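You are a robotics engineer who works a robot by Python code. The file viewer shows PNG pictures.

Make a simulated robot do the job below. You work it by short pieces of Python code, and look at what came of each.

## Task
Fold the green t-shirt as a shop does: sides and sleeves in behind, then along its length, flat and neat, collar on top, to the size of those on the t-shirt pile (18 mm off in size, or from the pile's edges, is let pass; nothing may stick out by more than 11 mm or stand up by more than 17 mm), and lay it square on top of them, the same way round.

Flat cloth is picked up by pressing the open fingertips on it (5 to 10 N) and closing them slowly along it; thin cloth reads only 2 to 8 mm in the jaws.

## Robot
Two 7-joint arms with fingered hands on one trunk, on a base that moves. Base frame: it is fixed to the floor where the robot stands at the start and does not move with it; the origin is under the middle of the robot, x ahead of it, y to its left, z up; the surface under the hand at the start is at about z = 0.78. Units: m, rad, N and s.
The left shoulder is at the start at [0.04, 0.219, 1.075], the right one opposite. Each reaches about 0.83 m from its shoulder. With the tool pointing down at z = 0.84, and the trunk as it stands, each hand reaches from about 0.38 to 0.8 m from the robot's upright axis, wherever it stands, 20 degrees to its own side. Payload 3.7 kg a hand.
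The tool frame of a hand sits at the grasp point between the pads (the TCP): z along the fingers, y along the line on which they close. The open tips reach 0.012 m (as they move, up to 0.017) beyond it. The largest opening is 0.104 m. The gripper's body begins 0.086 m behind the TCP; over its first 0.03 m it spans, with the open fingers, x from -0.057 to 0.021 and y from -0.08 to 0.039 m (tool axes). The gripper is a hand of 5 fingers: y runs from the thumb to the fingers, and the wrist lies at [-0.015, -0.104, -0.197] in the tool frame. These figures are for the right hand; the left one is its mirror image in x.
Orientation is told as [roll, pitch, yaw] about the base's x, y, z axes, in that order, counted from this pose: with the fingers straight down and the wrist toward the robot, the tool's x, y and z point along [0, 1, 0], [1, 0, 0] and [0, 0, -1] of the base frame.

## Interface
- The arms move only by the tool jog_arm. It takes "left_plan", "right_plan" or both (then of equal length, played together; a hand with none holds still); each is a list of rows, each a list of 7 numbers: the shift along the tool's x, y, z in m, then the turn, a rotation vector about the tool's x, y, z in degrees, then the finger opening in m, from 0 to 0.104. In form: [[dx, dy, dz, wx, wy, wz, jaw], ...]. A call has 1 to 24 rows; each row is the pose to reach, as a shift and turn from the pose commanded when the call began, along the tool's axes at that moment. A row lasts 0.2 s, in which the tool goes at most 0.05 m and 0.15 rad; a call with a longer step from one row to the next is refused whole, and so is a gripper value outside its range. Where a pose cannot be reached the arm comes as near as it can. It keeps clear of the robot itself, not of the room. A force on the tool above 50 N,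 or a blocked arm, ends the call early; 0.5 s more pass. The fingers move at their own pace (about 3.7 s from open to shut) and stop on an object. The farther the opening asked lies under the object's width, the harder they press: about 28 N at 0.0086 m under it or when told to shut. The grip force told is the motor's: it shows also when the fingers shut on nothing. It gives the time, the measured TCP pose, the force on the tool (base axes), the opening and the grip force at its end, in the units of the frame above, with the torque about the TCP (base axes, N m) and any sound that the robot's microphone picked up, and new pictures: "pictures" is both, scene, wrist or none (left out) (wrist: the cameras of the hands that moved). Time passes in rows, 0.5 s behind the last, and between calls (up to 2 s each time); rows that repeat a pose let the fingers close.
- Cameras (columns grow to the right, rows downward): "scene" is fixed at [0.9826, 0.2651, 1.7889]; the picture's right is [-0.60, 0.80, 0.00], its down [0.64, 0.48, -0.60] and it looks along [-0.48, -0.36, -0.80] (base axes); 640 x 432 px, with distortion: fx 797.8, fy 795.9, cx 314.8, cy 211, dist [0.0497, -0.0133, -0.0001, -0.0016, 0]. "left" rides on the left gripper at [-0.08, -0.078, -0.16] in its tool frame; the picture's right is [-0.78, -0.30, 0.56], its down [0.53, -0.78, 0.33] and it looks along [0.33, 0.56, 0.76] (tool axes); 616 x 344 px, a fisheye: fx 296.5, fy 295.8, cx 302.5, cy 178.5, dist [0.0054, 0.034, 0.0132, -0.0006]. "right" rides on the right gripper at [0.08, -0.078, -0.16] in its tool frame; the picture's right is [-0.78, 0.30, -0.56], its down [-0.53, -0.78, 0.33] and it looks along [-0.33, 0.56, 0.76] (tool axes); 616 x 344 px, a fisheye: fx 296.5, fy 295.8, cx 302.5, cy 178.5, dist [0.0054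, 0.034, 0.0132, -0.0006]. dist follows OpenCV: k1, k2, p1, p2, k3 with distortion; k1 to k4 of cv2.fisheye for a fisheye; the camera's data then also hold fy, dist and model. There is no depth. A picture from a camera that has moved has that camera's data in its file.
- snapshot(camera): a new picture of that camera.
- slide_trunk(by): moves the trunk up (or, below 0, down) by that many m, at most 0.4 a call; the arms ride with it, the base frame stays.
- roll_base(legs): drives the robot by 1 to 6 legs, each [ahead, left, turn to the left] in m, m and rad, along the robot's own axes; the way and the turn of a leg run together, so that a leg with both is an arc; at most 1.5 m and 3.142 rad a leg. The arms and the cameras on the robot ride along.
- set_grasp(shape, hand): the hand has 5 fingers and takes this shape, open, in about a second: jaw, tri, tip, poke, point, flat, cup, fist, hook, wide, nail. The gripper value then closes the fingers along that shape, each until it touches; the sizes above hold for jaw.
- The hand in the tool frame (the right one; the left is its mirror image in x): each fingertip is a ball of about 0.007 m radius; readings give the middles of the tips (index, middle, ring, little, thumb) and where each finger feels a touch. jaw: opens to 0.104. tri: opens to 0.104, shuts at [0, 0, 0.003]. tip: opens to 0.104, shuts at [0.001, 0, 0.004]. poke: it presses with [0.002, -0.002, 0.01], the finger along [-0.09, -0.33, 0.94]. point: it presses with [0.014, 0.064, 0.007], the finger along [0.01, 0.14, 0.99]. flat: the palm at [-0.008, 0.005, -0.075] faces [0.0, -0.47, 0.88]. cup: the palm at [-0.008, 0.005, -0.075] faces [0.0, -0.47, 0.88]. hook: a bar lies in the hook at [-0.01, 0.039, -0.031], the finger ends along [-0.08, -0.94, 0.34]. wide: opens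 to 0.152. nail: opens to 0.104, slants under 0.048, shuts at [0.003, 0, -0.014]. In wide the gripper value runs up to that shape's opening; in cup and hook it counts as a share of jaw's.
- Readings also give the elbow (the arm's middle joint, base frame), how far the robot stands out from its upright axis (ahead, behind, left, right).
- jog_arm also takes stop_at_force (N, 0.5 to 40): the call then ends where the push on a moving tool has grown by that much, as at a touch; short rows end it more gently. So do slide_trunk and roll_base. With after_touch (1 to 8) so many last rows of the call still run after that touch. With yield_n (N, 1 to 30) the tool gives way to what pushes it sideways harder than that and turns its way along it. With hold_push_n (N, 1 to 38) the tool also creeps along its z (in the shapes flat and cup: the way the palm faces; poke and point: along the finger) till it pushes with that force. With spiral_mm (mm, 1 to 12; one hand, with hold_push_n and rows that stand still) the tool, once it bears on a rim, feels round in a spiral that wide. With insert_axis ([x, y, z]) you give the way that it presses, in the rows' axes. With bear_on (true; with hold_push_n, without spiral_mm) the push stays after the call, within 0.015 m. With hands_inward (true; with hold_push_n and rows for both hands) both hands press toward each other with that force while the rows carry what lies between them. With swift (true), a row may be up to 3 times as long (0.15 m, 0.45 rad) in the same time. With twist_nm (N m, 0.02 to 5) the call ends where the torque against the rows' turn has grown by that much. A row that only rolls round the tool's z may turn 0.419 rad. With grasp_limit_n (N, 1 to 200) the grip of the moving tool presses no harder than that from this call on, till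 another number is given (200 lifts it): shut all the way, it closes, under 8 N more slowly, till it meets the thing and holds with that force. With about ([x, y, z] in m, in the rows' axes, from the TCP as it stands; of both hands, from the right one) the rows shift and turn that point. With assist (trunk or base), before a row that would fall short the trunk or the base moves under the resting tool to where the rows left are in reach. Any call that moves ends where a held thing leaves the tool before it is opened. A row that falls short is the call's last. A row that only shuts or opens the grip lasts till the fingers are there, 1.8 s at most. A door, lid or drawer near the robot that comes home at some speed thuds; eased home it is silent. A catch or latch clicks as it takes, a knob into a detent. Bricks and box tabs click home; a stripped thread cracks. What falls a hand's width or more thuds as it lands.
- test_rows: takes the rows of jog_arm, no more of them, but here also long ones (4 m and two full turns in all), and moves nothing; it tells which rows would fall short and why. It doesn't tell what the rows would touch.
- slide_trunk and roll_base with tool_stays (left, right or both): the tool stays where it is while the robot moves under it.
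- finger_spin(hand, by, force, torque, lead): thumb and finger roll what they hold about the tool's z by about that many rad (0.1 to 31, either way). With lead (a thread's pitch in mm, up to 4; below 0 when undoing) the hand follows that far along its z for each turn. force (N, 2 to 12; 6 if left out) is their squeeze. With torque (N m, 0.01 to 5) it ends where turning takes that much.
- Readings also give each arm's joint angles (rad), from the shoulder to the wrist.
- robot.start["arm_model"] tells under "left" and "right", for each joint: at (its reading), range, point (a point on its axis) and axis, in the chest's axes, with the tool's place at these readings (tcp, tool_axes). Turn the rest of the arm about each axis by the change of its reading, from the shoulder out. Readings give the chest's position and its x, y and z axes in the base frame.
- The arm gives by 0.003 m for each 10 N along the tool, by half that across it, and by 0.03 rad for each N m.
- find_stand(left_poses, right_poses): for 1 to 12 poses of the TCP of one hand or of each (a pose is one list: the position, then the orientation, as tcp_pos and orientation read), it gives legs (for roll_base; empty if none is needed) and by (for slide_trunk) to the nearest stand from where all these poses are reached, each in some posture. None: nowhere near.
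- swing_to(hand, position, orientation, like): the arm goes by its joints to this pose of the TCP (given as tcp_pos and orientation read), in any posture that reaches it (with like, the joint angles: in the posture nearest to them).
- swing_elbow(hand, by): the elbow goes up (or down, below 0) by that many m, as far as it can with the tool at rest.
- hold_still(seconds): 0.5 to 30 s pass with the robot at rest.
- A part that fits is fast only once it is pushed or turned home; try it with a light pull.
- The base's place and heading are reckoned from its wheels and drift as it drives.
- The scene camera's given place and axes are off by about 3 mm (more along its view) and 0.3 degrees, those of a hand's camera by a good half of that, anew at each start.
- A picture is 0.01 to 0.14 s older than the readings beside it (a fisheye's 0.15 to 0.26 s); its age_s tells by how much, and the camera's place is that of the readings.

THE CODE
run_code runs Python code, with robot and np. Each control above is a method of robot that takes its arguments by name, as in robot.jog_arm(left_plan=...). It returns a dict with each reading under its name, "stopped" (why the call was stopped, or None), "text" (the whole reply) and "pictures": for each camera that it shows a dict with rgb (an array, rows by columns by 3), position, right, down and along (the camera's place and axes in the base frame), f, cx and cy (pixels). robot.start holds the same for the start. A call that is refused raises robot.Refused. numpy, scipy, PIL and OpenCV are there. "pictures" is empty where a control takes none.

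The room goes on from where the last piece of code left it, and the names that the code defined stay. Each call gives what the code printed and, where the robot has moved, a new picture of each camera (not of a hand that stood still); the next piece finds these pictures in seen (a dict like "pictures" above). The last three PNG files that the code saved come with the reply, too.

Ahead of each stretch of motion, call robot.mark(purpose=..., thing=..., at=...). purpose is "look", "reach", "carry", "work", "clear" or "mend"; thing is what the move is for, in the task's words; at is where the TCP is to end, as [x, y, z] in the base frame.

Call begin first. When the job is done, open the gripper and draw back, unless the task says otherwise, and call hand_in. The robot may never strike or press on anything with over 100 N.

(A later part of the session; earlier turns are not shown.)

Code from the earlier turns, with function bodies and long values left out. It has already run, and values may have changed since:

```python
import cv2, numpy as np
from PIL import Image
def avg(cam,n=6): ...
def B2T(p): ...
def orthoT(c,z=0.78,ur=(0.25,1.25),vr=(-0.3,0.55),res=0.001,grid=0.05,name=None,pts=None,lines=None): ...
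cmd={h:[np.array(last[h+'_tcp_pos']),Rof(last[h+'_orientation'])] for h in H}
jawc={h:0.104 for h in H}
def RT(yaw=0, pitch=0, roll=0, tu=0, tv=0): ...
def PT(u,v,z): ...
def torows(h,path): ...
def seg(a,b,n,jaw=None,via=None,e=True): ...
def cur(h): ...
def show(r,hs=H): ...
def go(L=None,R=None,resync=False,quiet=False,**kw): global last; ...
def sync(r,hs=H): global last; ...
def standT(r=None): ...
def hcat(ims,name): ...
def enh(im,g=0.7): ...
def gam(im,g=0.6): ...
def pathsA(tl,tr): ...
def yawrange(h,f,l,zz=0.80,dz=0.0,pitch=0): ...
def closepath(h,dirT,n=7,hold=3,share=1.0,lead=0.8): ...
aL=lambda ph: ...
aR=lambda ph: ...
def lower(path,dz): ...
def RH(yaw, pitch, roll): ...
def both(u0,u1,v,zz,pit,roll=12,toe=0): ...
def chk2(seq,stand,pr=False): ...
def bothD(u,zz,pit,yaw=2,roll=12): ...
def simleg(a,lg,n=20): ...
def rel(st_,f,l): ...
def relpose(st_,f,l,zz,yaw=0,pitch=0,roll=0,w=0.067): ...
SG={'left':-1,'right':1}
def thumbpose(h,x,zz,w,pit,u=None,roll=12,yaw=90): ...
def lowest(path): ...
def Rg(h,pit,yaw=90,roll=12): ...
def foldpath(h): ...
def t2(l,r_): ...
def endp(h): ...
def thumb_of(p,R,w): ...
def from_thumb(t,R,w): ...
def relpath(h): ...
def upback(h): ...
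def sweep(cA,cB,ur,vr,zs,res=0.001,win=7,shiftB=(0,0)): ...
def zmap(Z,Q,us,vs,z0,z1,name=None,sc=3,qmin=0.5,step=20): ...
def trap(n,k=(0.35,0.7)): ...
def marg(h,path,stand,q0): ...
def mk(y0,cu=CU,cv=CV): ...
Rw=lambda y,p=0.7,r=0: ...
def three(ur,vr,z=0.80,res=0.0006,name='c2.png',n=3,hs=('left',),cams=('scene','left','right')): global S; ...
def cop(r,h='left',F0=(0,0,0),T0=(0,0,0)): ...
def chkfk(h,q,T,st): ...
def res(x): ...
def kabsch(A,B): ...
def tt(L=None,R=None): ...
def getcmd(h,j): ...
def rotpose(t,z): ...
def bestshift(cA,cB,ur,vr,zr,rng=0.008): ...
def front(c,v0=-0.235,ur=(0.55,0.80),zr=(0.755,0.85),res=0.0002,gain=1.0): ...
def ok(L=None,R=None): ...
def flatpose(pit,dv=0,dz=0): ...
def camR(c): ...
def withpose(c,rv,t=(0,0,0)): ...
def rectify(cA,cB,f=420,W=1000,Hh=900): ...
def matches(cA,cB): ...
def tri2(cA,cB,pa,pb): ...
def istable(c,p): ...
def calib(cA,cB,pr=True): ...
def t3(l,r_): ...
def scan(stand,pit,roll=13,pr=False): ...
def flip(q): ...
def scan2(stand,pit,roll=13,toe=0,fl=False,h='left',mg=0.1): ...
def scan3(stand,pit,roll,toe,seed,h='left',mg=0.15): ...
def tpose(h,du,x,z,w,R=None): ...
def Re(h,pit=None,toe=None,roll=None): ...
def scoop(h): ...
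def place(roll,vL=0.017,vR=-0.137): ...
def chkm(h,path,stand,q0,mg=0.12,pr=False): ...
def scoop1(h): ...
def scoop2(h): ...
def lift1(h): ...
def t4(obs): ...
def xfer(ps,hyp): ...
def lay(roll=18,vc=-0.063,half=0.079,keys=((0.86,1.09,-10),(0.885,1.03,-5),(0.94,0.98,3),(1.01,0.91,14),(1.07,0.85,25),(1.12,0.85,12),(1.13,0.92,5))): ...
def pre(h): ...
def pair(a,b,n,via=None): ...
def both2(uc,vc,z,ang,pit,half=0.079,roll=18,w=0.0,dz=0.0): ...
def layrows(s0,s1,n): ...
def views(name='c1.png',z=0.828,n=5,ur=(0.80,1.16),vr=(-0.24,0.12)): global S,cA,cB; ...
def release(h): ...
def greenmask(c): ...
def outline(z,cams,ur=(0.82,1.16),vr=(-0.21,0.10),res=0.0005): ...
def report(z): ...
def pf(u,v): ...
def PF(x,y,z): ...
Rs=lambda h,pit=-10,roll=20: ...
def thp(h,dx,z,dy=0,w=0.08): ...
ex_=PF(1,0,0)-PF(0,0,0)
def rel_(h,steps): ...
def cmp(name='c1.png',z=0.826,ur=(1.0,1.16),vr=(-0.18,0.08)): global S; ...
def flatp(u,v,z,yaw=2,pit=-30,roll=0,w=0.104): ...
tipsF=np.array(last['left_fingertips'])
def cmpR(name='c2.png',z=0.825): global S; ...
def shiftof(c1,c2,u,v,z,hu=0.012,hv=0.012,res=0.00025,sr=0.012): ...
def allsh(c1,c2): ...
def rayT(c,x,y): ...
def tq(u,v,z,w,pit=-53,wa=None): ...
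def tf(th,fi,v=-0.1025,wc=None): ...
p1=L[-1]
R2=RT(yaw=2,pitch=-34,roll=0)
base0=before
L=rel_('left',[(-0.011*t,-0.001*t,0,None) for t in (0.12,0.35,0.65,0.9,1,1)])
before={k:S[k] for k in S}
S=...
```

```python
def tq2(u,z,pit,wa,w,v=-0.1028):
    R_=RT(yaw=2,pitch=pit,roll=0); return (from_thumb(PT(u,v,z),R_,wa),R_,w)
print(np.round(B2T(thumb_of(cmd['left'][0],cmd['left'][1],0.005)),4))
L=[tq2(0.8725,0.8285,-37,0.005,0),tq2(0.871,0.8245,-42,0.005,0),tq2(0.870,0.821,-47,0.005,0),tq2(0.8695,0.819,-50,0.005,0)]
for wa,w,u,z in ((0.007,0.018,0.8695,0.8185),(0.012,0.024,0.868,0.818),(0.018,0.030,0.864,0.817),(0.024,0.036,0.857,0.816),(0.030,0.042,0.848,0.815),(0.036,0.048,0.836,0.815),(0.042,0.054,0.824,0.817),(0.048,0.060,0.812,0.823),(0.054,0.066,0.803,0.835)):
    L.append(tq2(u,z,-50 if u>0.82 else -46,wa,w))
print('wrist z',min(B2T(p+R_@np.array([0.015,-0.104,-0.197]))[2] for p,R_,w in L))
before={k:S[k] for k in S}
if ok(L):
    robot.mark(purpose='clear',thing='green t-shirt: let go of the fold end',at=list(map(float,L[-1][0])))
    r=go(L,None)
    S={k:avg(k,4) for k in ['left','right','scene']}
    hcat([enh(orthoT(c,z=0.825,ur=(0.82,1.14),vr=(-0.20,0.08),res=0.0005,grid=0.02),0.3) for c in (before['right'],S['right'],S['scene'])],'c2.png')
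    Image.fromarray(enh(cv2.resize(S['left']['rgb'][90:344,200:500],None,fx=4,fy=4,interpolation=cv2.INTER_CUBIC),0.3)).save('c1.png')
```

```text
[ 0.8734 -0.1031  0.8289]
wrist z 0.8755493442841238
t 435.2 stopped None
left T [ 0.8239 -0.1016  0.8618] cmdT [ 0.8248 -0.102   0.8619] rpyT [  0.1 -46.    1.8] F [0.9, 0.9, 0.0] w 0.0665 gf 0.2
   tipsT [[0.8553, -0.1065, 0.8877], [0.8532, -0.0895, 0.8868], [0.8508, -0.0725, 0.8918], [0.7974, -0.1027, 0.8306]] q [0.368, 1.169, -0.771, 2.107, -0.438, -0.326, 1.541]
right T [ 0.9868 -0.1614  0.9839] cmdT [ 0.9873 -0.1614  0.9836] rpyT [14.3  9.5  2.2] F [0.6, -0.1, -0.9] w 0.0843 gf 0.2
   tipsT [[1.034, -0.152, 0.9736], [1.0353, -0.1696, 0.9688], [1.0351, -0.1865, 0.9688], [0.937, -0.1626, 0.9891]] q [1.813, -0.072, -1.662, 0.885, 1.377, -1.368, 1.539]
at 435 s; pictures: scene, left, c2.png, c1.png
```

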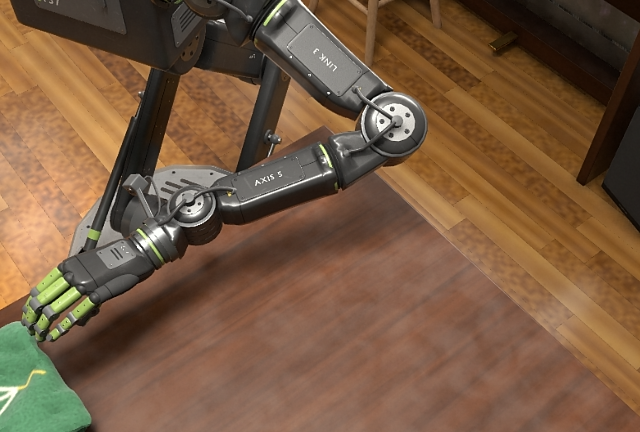

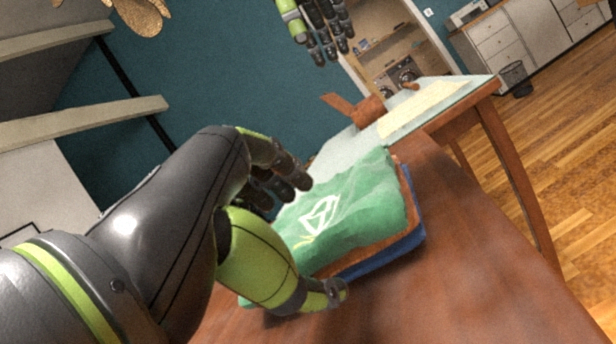

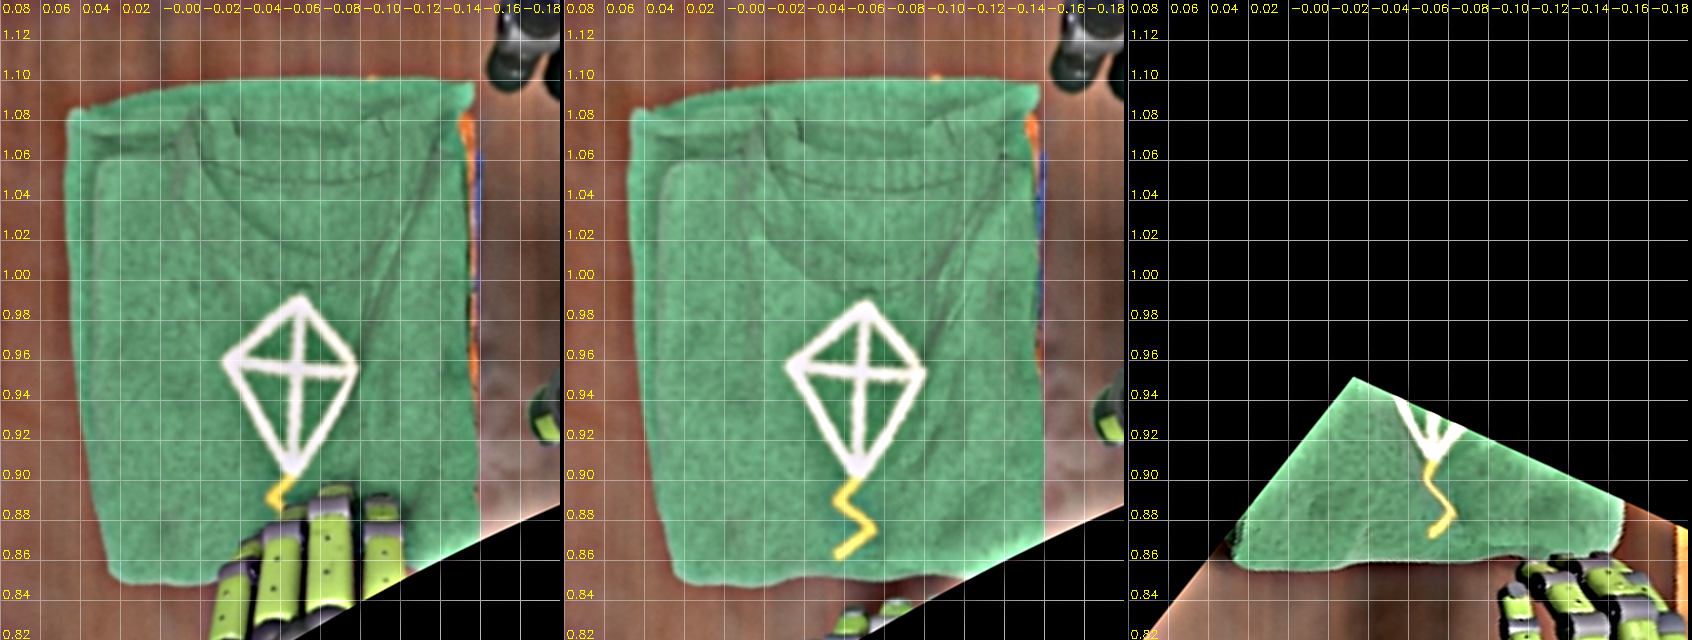

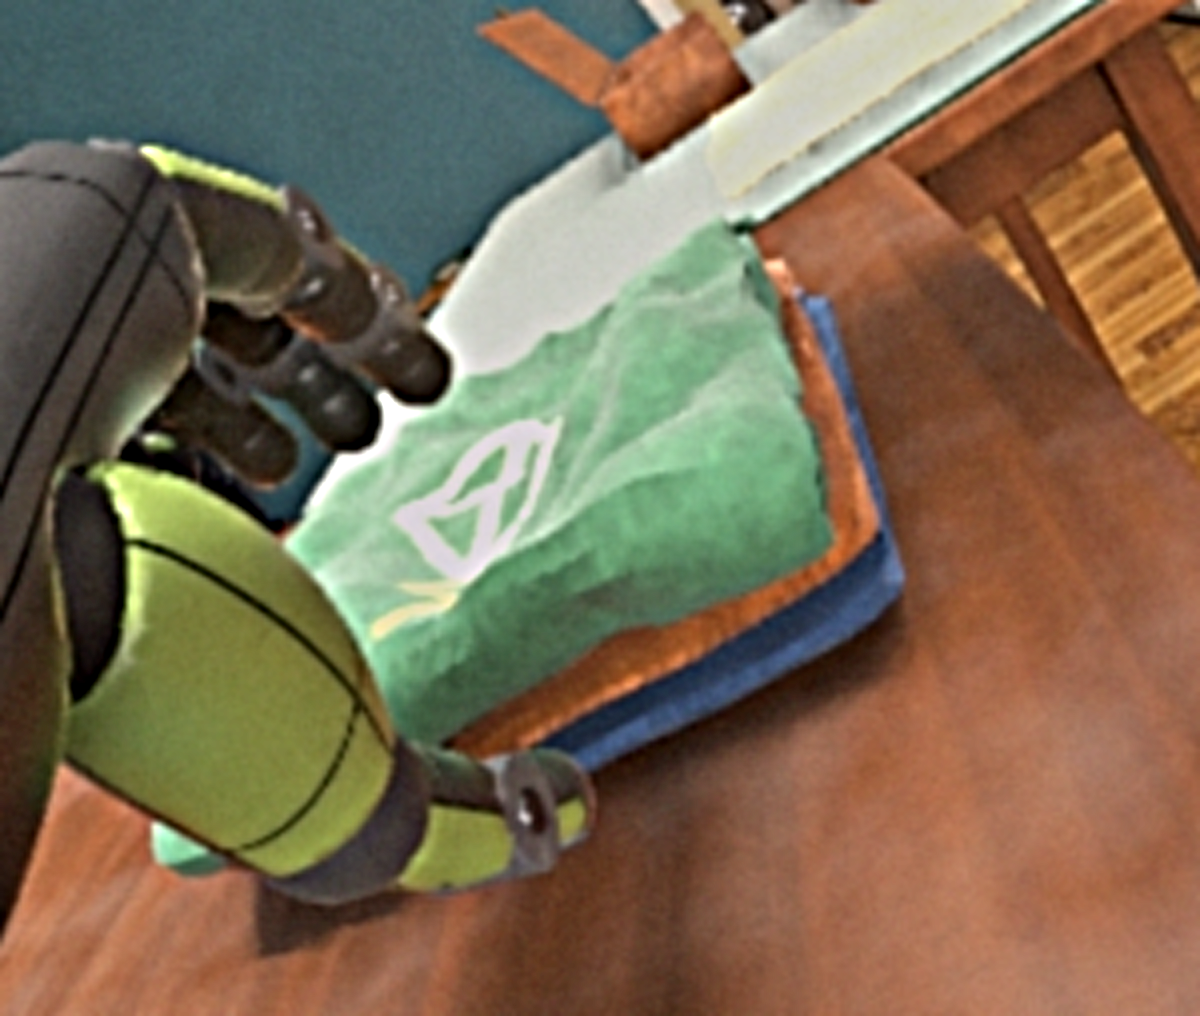

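```python
robot.mark(purpose='reach',thing='green t-shirt: collar and chest, to smooth the face forward',at=list(map(float,PT(0.962,-0.078,0.77))))
r=robot.set_grasp(shape='flat',hand='left'); last=r; jawc['left']=0.104
a=cur('left'); b=flatp(0.962,-0.078,0.800,2,-27)
L=seg(a,b,8,via=PT(0.92,-0.085,0.85))
for p,R_,w in L:
    t=B2T(p+tipsF@R_.T); print(np.round(B2T(p),3),'min tip z',round(t[:,2].min(),3),'palm',np.round(B2T(p+R_@np.array([0.008,0.005,-0.075])),3),'wrist',np.round(B2T(p+R_@np.array([0.015,-0.104,-0.197])),3))
L2=[flatp(0.962,-0.078,z,2,-27) for z in (0.790,0.781,0.774,0.770,0.770,0.770)]
before={k:S[k] for k in S}
if ok(L+L2):
    r=go(L+[L[-1]],None); F0=np.array(r['left_force']); T0=np.array(r['left_wrist_torque'])
    r=go(L2,None); print(r['left_mean force'])
    S={k:avg(k,4) for k in ['left','right','scene']}
    hcat([enh(orthoT(c,z=0.825,ur=(0.82,1.14),vr=(-0.20,0.08),res=0.0005,grid=0.02),0.3) for c in (before['right'],S['right'],S['scene'])],'c2.png')
    Image.fromarray(enh(cv2.resize(S['left']['rgb'][20:344,180:560],None,fx=3.5,fy=3.5,interpolation=cv2.INTER_CUBIC),0.3)).save('c1.png')
```

```text
[ 0.84  -0.099  0.86 ] min tip z 0.929 palm [ 0.791 -0.093  0.917] wrist [ 0.628 -0.092  0.928]
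[ 0.861 -0.096  0.855] min tip z 0.925 palm [ 0.814 -0.089  0.914] wrist [ 0.652 -0.088  0.932]
[ 0.884 -0.091  0.849] min tip z 0.918 palm [ 0.84  -0.085  0.91 ] wrist [ 0.678 -0.084  0.935]
[ 0.907 -0.088  0.84 ] min tip z 0.909 palm [ 0.866 -0.081  0.904] wrist [ 0.706 -0.08   0.937]
[ 0.927 -0.084  0.83 ] min tip z 0.897 palm [ 0.889 -0.077  0.895] wrist [ 0.731 -0.076  0.937]
[ 0.943 -0.081  0.819] min tip z 0.882 palm [ 0.908 -0.074  0.886] wrist [ 0.752 -0.073  0.935]
[ 0.955 -0.079  0.808] min tip z 0.869 palm [ 0.923 -0.072  0.876] wrist [ 0.769 -0.071  0.931]
[ 0.962 -0.078  0.8  ] min tip z 0.858 palm [ 0.932 -0.071  0.869] wrist [ 0.779 -0.069  0.928]
t 438.3 stopped None
left T [ 0.9615 -0.0779  0.7999] cmdT [ 0.962 -0.078  0.8  ] rpyT [ -0.1 -27.    1.9] F [0.5, 0.2, -0.1] w 0.0 gf 0.1
   tipsT [[1.0373, -0.0874, 0.865], [1.047, -0.0646, 0.865], [1.0367, -0.0422, 0.866], [0.9916, -0.1173, 0.8675]] q [1.216, 0.801, -1.562, 1.52, 0.449, -0.335, 0.995]
right T [ 0.9868 -0.1613  0.984 ] cmdT [ 0.9873 -0.1614  0.9836] rpyT [14.2  9.5  2.2] F [0.9, 0.0, -0.7] w 0.0843 gf 0.0
   tipsT [[1.0341, -0.1519, 0.9737], [1.0354, -0.1695, 0.969], [1.0352, -0.1864, 0.9689], [0.937, -0.1625, 0.9892]] q [1.813, -0.072, -1.663, 0.89, 1.375, -1.37, 1.543]
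t 439.9 stopped None
left T [ 0.961  -0.0779  0.7698] cmdT [ 0.962 -0.078  0.77 ] rpyT [ -0.1 -27.    2. ] F [0.6, 0.3, 0.4] w 0.0 gf 0.0
   tipsT [[1.0369, -0.0873, 0.8349], [1.0465, -0.0645, 0.8349], [1.0362, -0.0421, 0.8359], [0.9919, -0.1172, 0.8373]] q [1.122, 0.773, -1.508, 1.468, 0.365, -0.302, 1.014]
right T [ 0.9872 -0.1614  0.9839] cmdT [ 0.9873 -0.1614  0.9836] rpyT [14.3  9.6  2.2] F [0.9, -0.2, -0.7] w 0.0843 gf 0.0
   tipsT [[1.0344, -0.1519, 0.9735], [1.0357, -0.1695, 0.9687], [1.0355, -0.1864, 0.9687], [0.9374, -0.1626, 0.9892]] q [1.813, -0.072, -1.663, 0.89, 1.375, -1.368, 1.543]
[0.51, 0.26, 0.39]
at 440 s; pictures: scene, left, c2.png, c1.png
```

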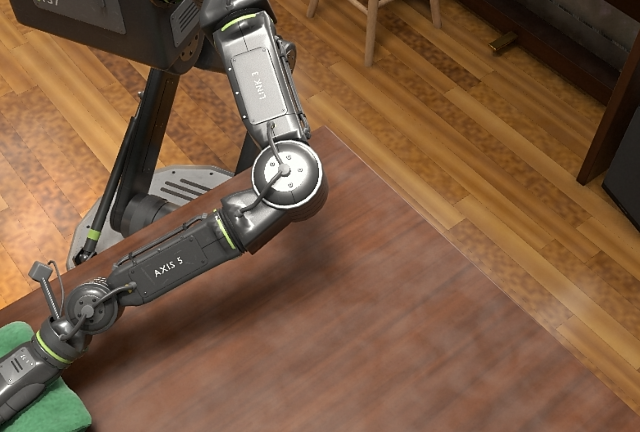

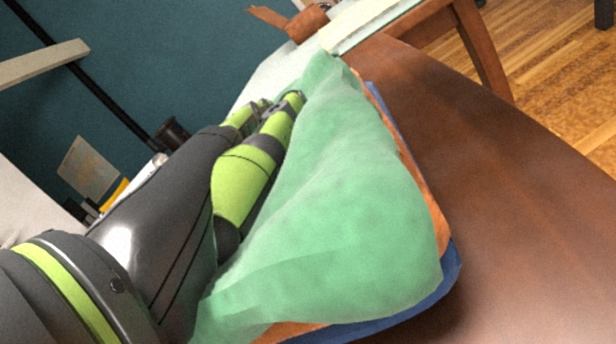

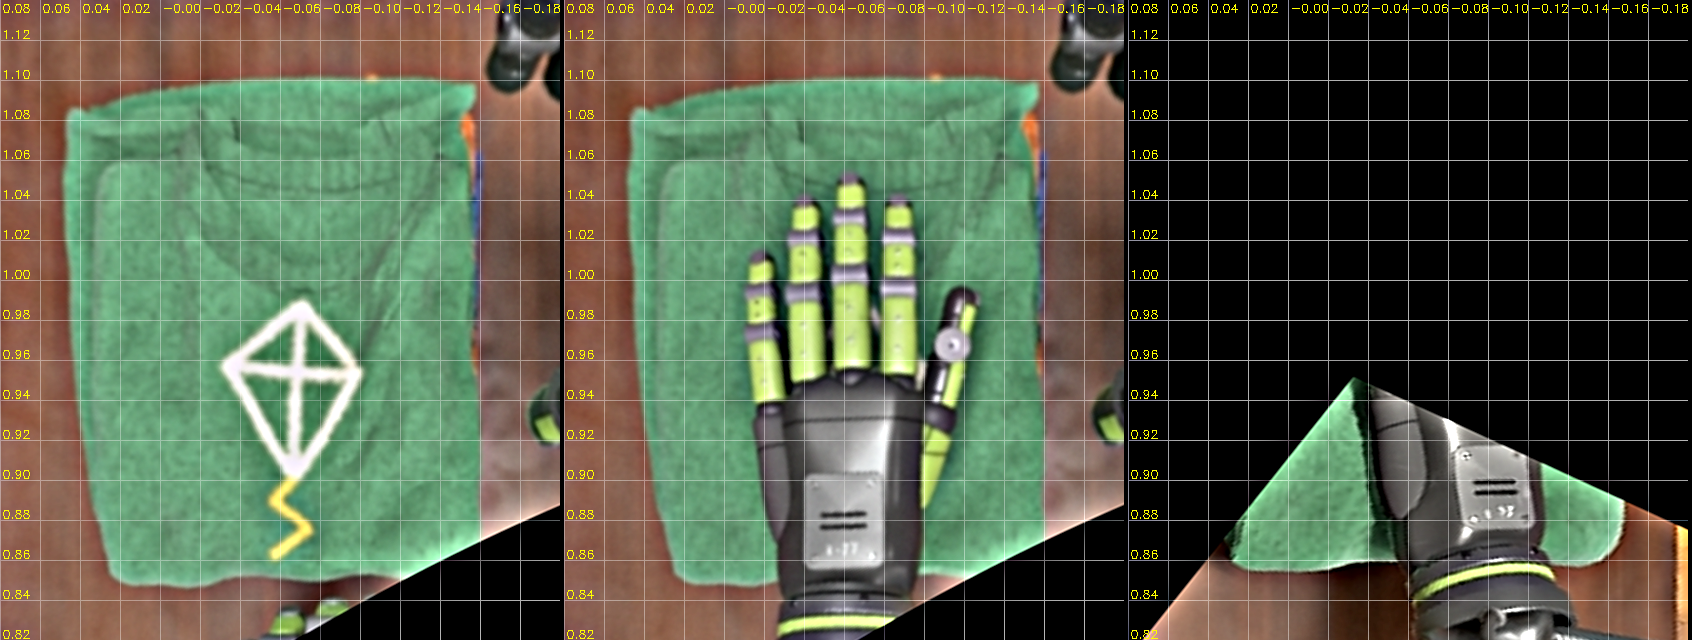

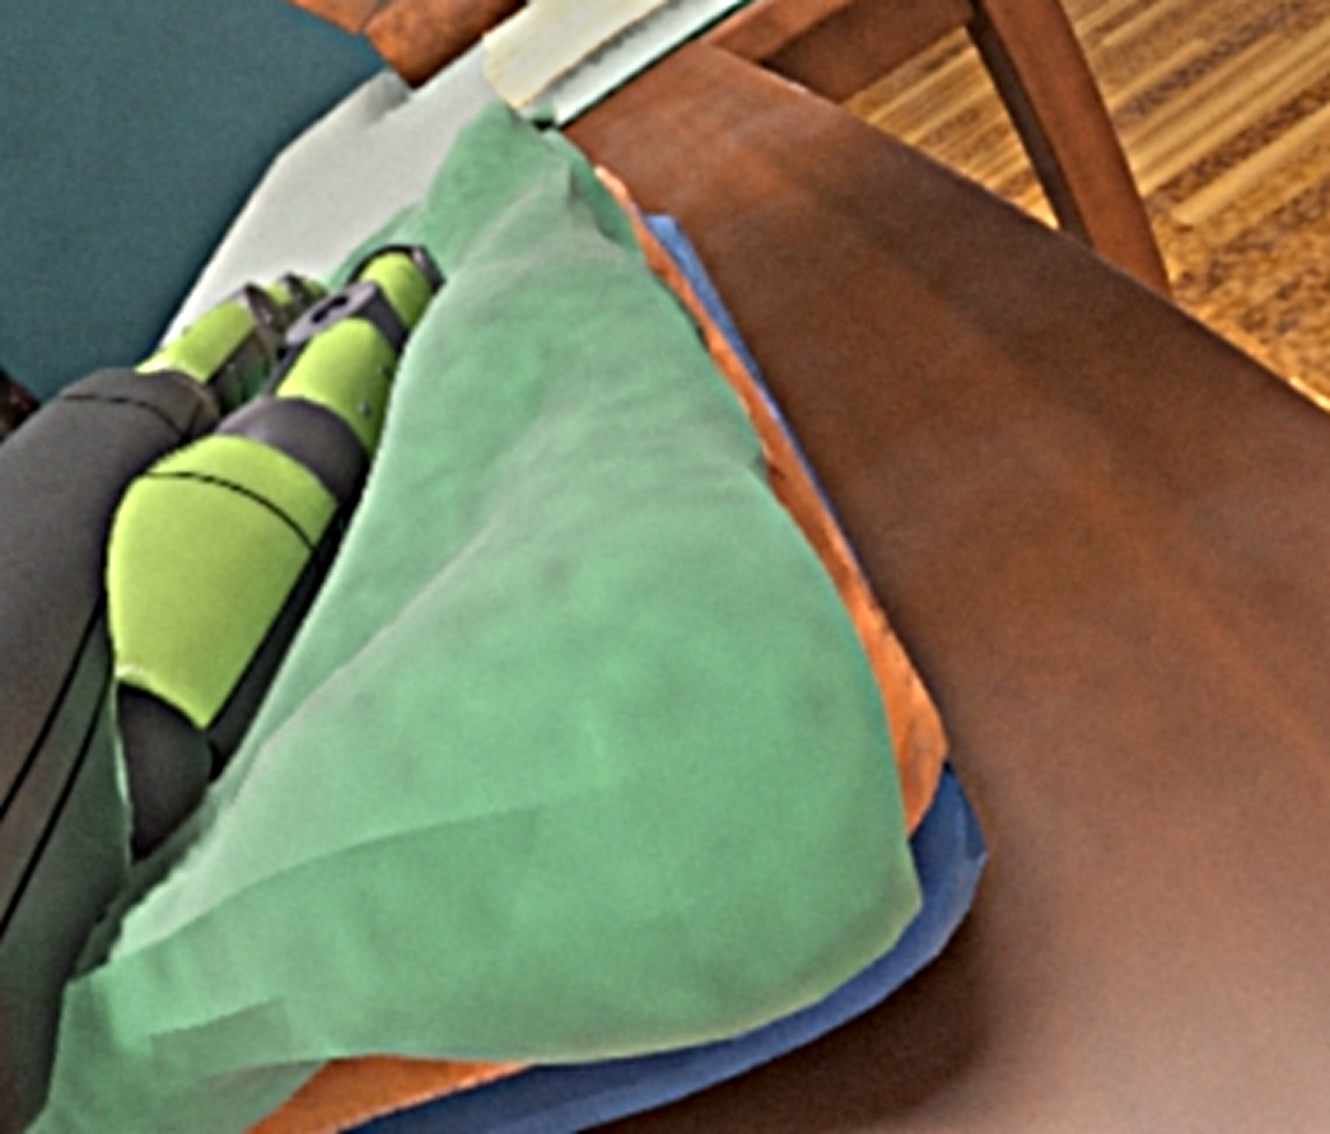

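```python
L=[flatp(0.9605,-0.078,0.769,2,-25),flatp(0.958,-0.078,0.7675,2,-23),flatp(0.958,-0.078,0.767,2,-23)]
L+=[flatp(0.958+0.013*t,-0.078+0.005*t,0.767,2,-23) for t in (0.12,0.35,0.65,0.9,1,1,1)]
before={k:S[k] for k in S}
FE={'collar R':(1.06,-0.125,0.825),'collar L':(1.065,-0.01,0.825),'shoulder L':(1.055,0.024,0.825),'hem mid':(1.10,-0.07,0.825),'hem R corner':(1.095,-0.15,0.825),'hem L corner':(1.083,0.042,0.825),'orange far R':(1.078,-0.156,0.825),'fold L corner':(0.852,0.022,0.825)}
if ok(L):
    robot.mark(purpose='work',thing='green t-shirt: smooth the face forward over the hem',at=list(map(float,PT(0.99,-0.068,0.767))))
    r=go(L,None); print(r['left_mean force'],F0)
    S={k:avg(k,4) for k in ['left','right','scene']}
    allsh(before['right'],S['right'])
    hcat([enh(orthoT(c,z=0.825,ur=(0.82,1.14),vr=(-0.20,0.08),res=0.0005,grid=0.02),0.3) for c in (before['right'],S['right'],S['scene'])],'c2.png')
```

```text
t 442.2 stopped None
left T [ 0.9699 -0.073   0.7672] cmdT [ 0.971 -0.073  0.767] rpyT [  0.1 -23.2   1.9] F [-0.9, 0.1, 1.4] w 0.0 gf 0.1
   tipsT [[1.0499, -0.0825, 0.8271], [1.0595, -0.0596, 0.8266], [1.0495, -0.0384, 0.8279], [1.005, -0.1122, 0.8338]] q [1.244, 0.73, -1.651, 1.396, 0.548, -0.297, 0.937]
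right T [ 0.9869 -0.1614  0.9839] cmdT [ 0.9873 -0.1614  0.9836] rpyT [14.3  9.5  2.2] F [0.9, 0.0, -0.8] w 0.0843 gf 0.2
   tipsT [[1.0341, -0.1519, 0.9736], [1.0354, -0.1695, 0.9688], [1.0352, -0.1864, 0.9688], [0.9371, -0.1626, 0.9891]] q [1.813, -0.072, -1.663, 0.89, 1.375, -1.368, 1.543]
[-0.89, 0.17, 1.24] [ 0.5  0.2 -0.1]
collar R (7.0, 2.3, 0.59)
collar L (2.8, 3.3, 0.82)
shoulder L (2.3, 3.0, 0.97)
hem mid (1.0, 1.0, 1.0)
hem R corner (0.5, 0.3, 0.99)
hem L corner (1.0, 1.5, 1.0)
orange far R (1.0, -0.5, 0.97)
fold L corner (0.8, 0.7, 1.0)
at 442 s; pictures: scene, left, c2.png
```

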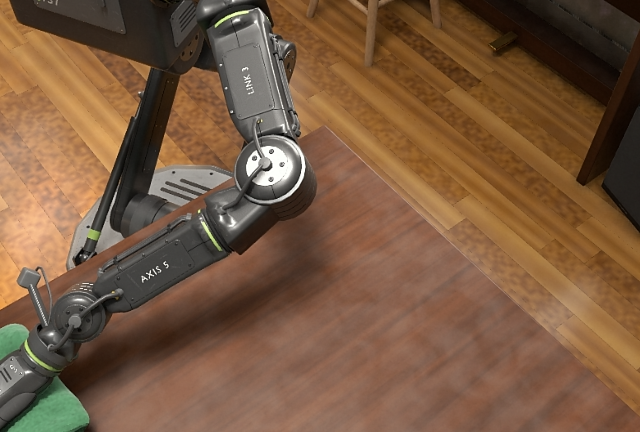

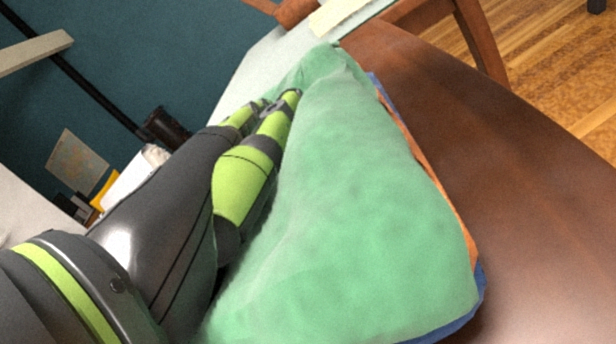

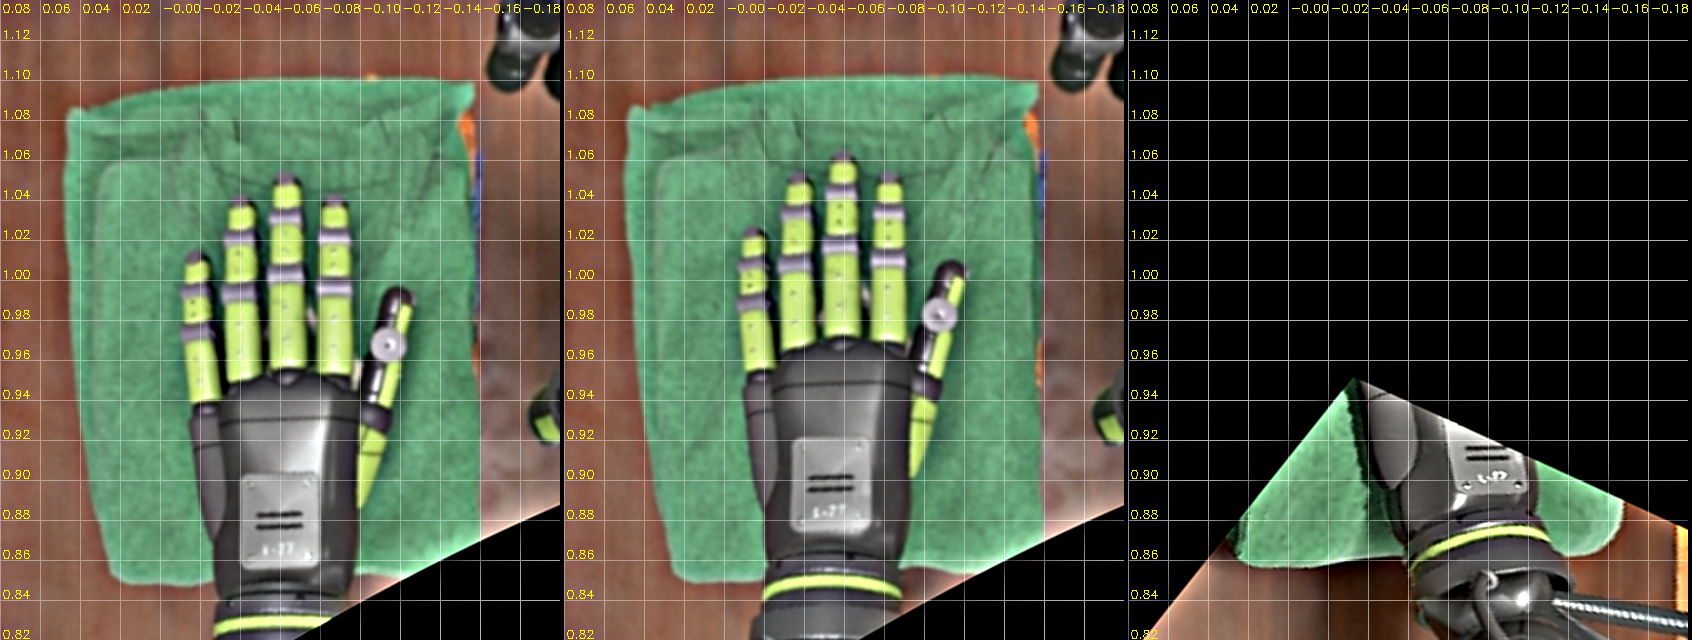

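```python
S['right']=avg('right',10)
a=np.vstack([enh(orthoT(D['right'],z=0.828,ur=(1.0,1.12),vr=(-0.18,0.07),res=0.0002,grid=0.02),0.3) for D in (before,S)])
Image.fromarray(a).save('c1.png')
```

```text
at 442 s; pictures: c1.png
```

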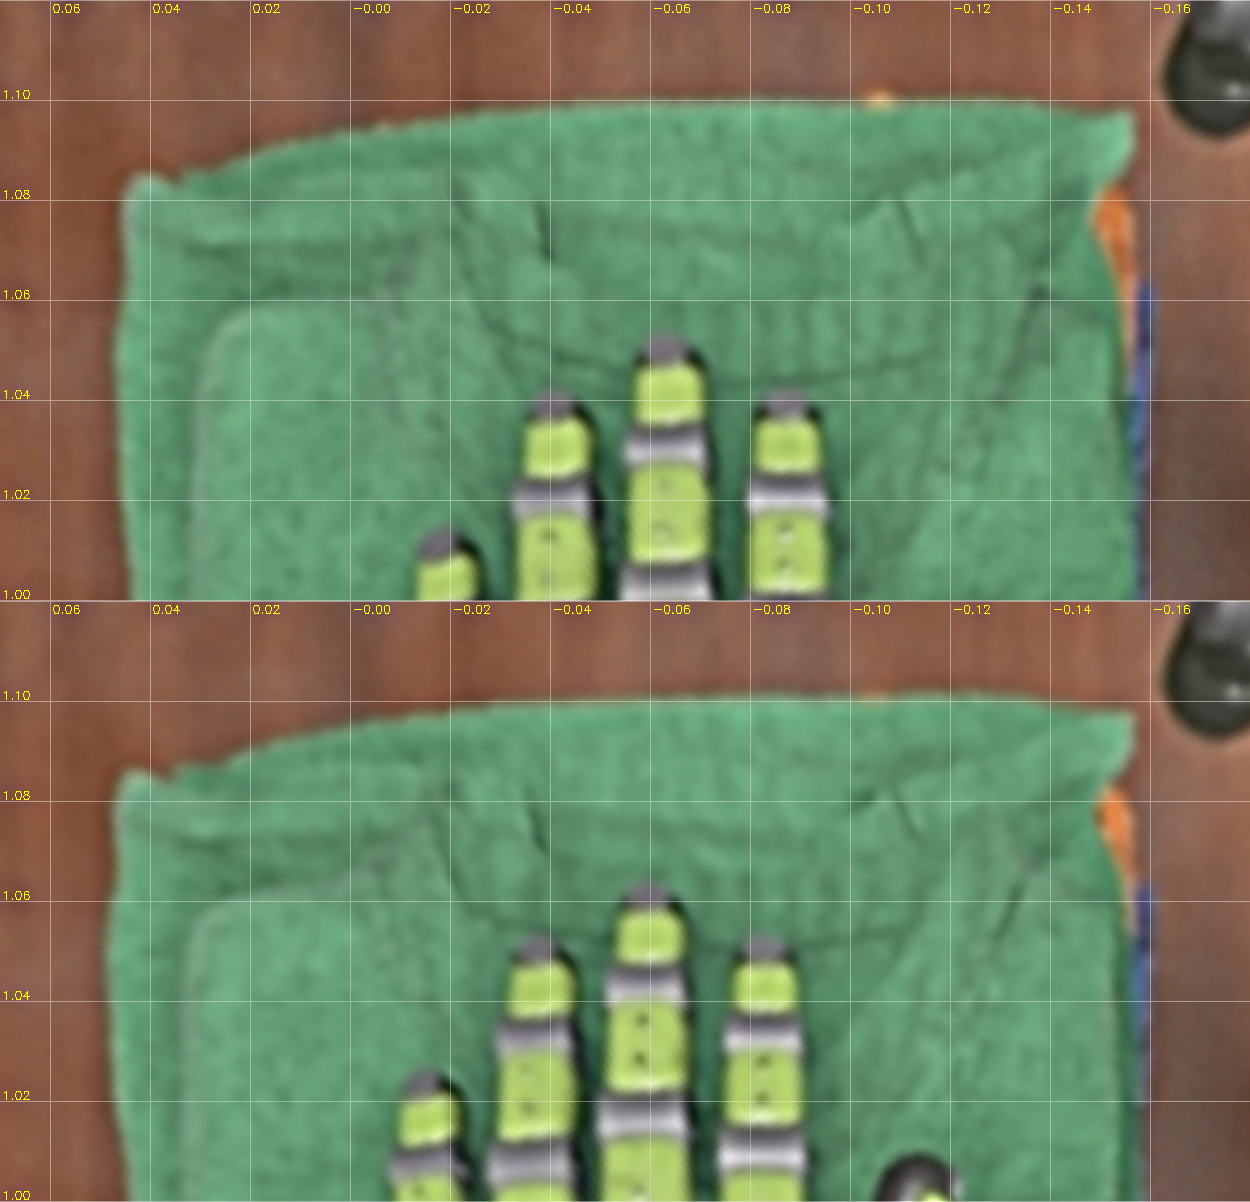

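```python
L=[flatp(0.971+0.013*t,-0.073+0.005*t,0.767-0.002*min(1,t*3),2,-23) for t in (0.12,0.35,0.65,0.9,1,1,1)]
before={k:S[k] for k in S}
def look(ur=(1.0,1.13)):
    global S
    S={k:avg(k,8 if k=='right' else 3) for k in ['left','right','scene']}
    allsh(before['right'],S['right'])
    Image.fromarray(np.vstack([enh(orthoT(D['right'],z=0.828,ur=ur,vr=(-0.18,0.07),res=0.00022,grid=0.02),0.3) for D in (before,S)])).save('c1.png')
    hcat([enh(orthoT(c,z=0.825,ur=(0.82,1.14),vr=(-0.20,0.08),res=0.0005,grid=0.02),0.3) for c in (before['right'],S['right'],S['scene'])],'c2.png')
if ok(L):
    r=go(L,None); print(r['left_mean force'],F0)
    look()
```

```text
t 443.9 stopped None
left T [ 0.9835 -0.0676  0.7653] cmdT [ 0.984 -0.068  0.765] rpyT [  0.1 -23.1   1.9] F [-0.7, 0.4, 1.1] w 0.0 gf 0.0
   tipsT [[1.0637, -0.0771, 0.825], [1.0733, -0.0542, 0.8245], [1.0633, -0.033, 0.8258], [1.0192, -0.108, 0.8302]] q [1.272, 0.684, -1.691, 1.318, 0.604, -0.257, 0.911]
right T [ 0.987  -0.1613  0.9839] cmdT [ 0.9873 -0.1614  0.9836] rpyT [14.3  9.5  2.2] F [0.7, 0.0, -0.9] w 0.0843 gf 0.0
   tipsT [[1.0342, -0.1519, 0.9736], [1.0355, -0.1695, 0.9688], [1.0353, -0.1864, 0.9688], [0.9372, -0.1626, 0.9891]] q [1.813, -0.072, -1.663, 0.89, 1.375, -1.37, 1.543]
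[-0.74, 0.42, 1.14] [ 0.5  0.2 -0.1]
collar R (6.8, 3.8, 0.79)
collar L (3.5, 3.3, 0.87)
shoulder L (3.2, 3.0, 0.97)
hem mid (1.5, 1.0, 0.99)
hem R corner (3.5, 1.3, 0.99)
hem L corner (1.2, 2.3, 0.99)
orange far R (3.2, 1.0, 0.97)
fold L corner (2.3, 0.5, 0.99)
at 444 s; pictures: scene, left, c1.png, c2.png
```

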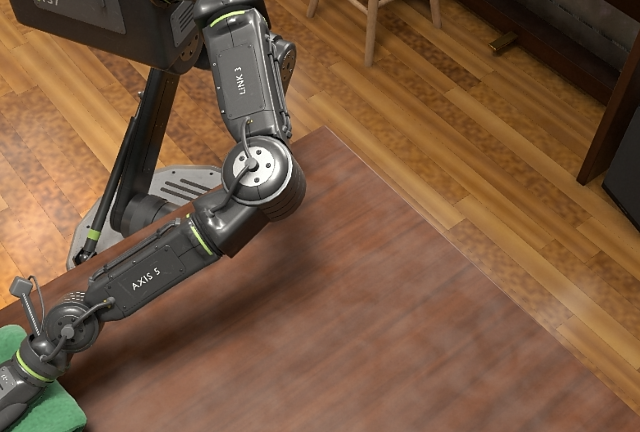

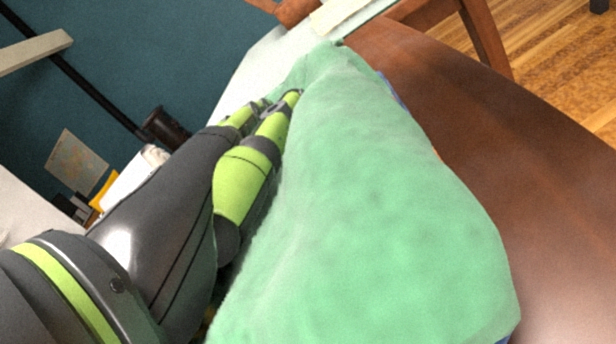

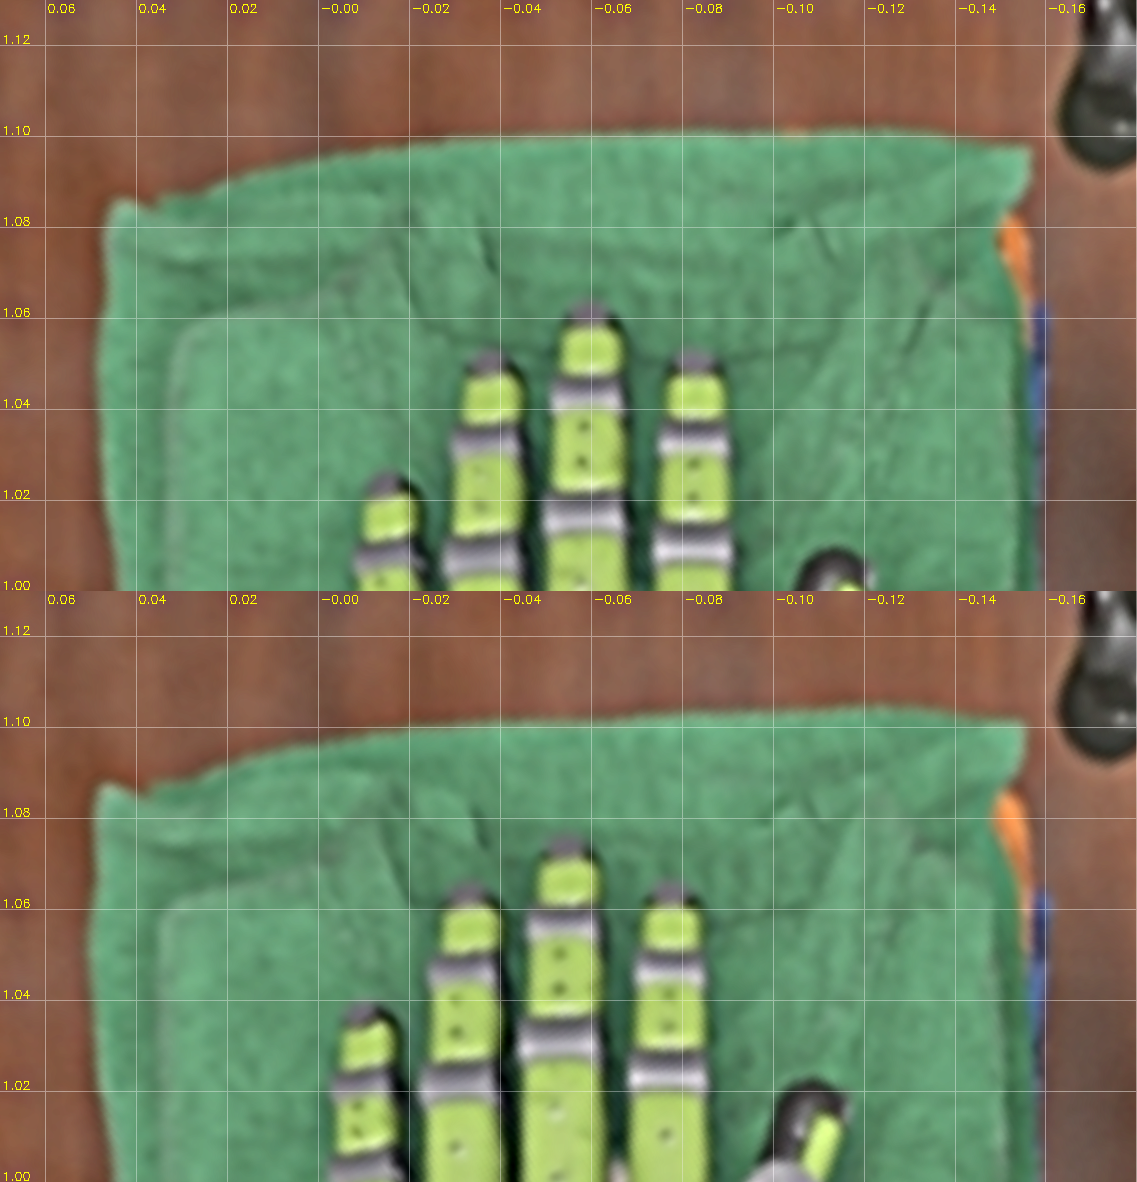

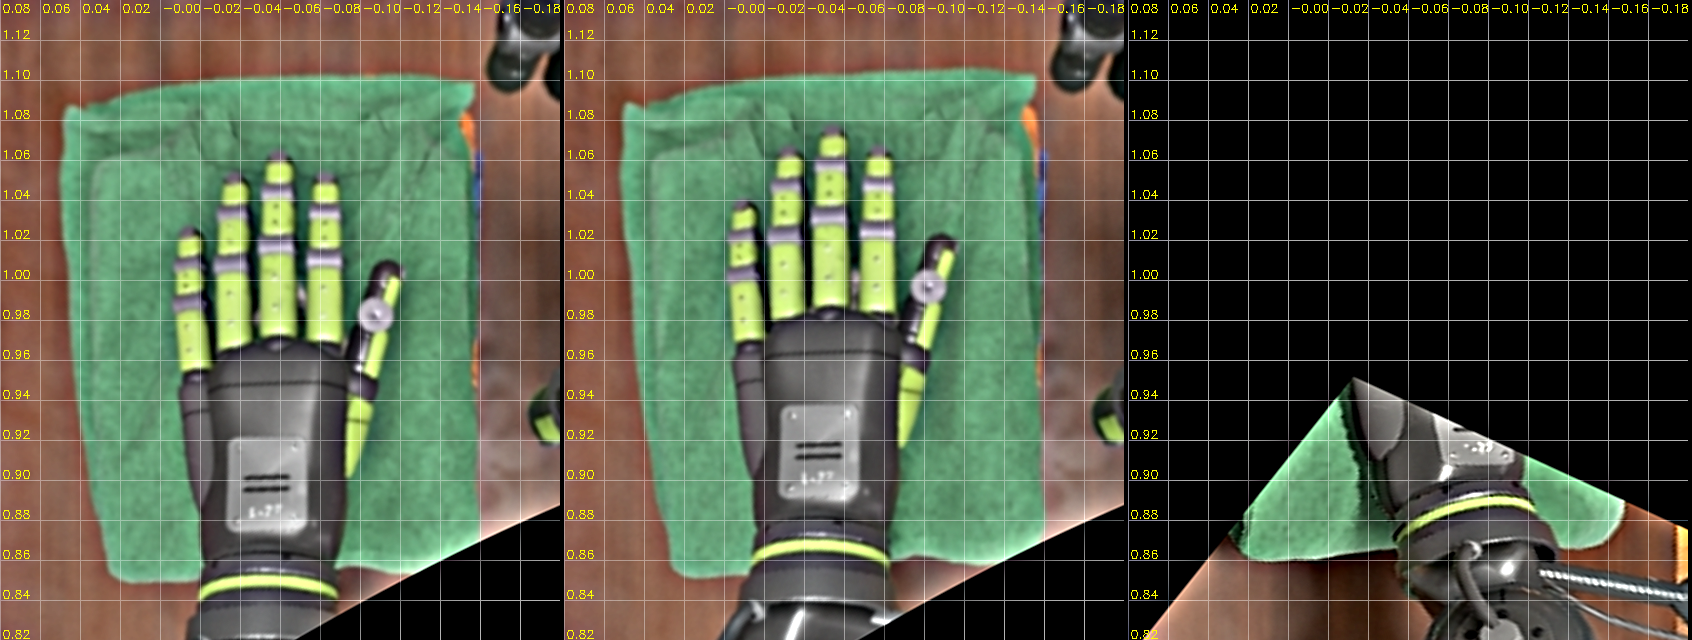

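```python
st=standT(); print(st)
def shp(h,u,v,z,pit=8,roll=20,yaw=2,w=0.04): return (PT(u,v,z),RT(yaw=yaw,pitch=pit,roll=SG[h]*roll),w)
print(SG)
for fw in (0.0,0.10,0.15,0.19):
    a=np.radians(st[2]); hyp=(st[0]+fw*np.cos(a),st[1]+fw*np.sin(a),st[2],st[3])
    Lp=[xfer(shp('left',*p),hyp) for p in ((1.04,0.03,0.95),(1.066,0.017,0.87),(1.066,0.017,0.828),(1.095,0.022,0.85),(1.095,0.022,0.828))]
    Rp=[xfer(shp('right',*p),hyp) for p in ((0.99,-0.16,0.98),(1.07,-0.137,0.87),(1.07,-0.137,0.828),(1.10,-0.134,0.85),(1.10,-0.134,0.828))]
    print(fw,robot.test_rows(left_plan=torows('left',Lp),right_plan=torows('right',Rp))['text'].split('left fingertips')[0][:600])
```

```text
(0.4774247706719159, -0.5140218656330376, 28.02073350849585, 0.007200000000000095)
{'left': -1, 'right': 1}
0.0 left hand would fall short: row 1, 2, 3, 4, 5 (row 1: the arm is stretched; short by 0.071 m and 0.209 rad; no clear posture reaches the last pose from here; it does with the base 0.2 m ahead and 0.0 to the left; with assist the robot looks for a place from which the rows are in reach)
right hand would fall short: row 4, 5 (row 4: the arm is stretched; short by 0.026 m and 0.0 rad; no clear posture reaches the last pose from here; it does with the base 0.1 m ahead and 0.0 to the left; it does with the tool turned by [0.262, -0.419, -0.175] rad about the base axes; with assist the robot looks f
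0.1 left hand would fall short: row 4, 5 (row 4: the arm is stretched; short by 0.026 m and 0.0 rad; no clear posture reaches the last pose from here; it does with the base 0.1 m ahead and 0.0 to the left; it does with the tool turned by [0.297, -0.419, 0.07] rad about the base axes; with assist the robot looks for a place from which the rows are in reach)

0.15 every row is in reach

0.19 every row is in reach
at 444 s; pictures: scene
```

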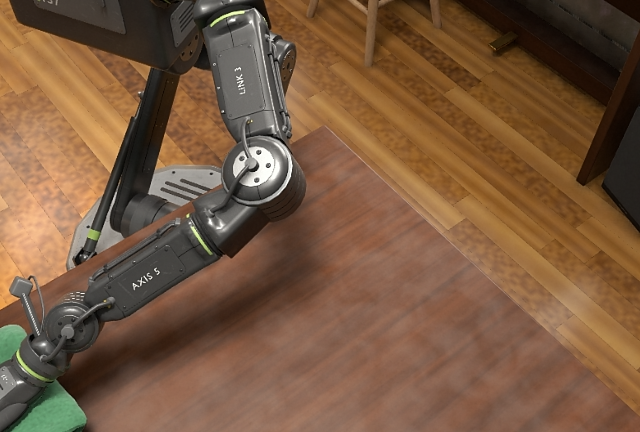

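```python
p0=cur('left')
L=[(p0[0]-ex_*b_+np.array([0,0,d]),p0[1],0.104) for b_,d in ((0.002,0.002),(0.004,0.008),(0.005,0.022))]
b=shp('left',0.875,-0.04,0.975,w=0.104)
L+=seg(L[-1],b,9,via=PT(0.965,-0.06,0.90))
print([round(B2T(p+tipsF@R_.T)[:,2].min(),3) for p,R_,w in L])
before={k:S[k] for k in S}
if ok(L):
    robot.mark(purpose='reach',thing='green t-shirt: both shoulders, to lay the collar level with the hem',at=list(map(float,PT(1.066,0.017,0.83))))
    r=go(L,None,quiet=True)
    r=robot.set_grasp(shape='tip',hand='left'); last=r
    r=robot.roll_base(legs=[[0.175,0,0]],tool_stays='right'); sync(r)
    r=robot.set_grasp(shape='tip',hand='right'); last=r; show(r)
    print(r['left_fingertips'],r['right_fingertips'],standT())
    views('c1.png',z=0.83)
```

```text
[0.819, 0.825, 0.839, 0.852, 0.869, 0.887, 0.906, 0.925, 0.941, 0.954, 0.964, 0.97]
t 453.9 stopped None
left T [1.0306 0.0435 0.9748] cmdT [1.0303 0.0434 0.9752] rpyT [-20.    7.9   2.2] F [-0.5, 0.4, -0.9] w 0.0976 gf 0.0
   tipsT [[1.0889, 0.0458, 0.9653], [1.0313, 0.0686, 1.0158], [1.0278, 0.0852, 1.0185], [0.972, 0.0401, 0.9815]] q [1.883, 0.796, -1.857, 1.192, 2.162, -1.11, -0.03]
right T [ 0.9905 -0.1602  0.9839] cmdT [ 0.9902 -0.1605  0.9842] rpyT [14.3  9.5  2.4] F [0.8, 0.0, -0.6] w 0.0973 gf 0.1
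   tipsT [[1.0465, -0.157, 0.9727], [0.9949, -0.1802, 1.0249], [0.9921, -0.1984, 1.0288], [0.9321, -0.1627, 0.9916]] q [1.925, 0.129, -1.623, 1.717, 1.396, -1.557, 2.14]
[[0.0006, 0.0591, 0.0012], [0.0096, -0.004, -0.0469], [0.0246, -0.0072, -0.0548], [0.0365, -0.0089, -0.0619], [-0.0006, -0.059, 0.0017]] [[0.0004, 0.0572, 0.0019], [-0.0094, -0.0032, -0.0447], [-0.0261, -0.0074, -0.0524], [-0.037, -0.0095, -0.0564], [-0.0006, -0.0589, 0.002]] (0.6371134315216869, -0.42776021948594145, 28.307212406061264, 0.005800000000000027)
n 301 table 35 x [ 1.6  7.4  2.5 -1.3 -3.6 -4.   2.9 -1.4 -0.7  0. ] med res px 0.21
at 460 s; pictures: scene, right, left, c1.png
```

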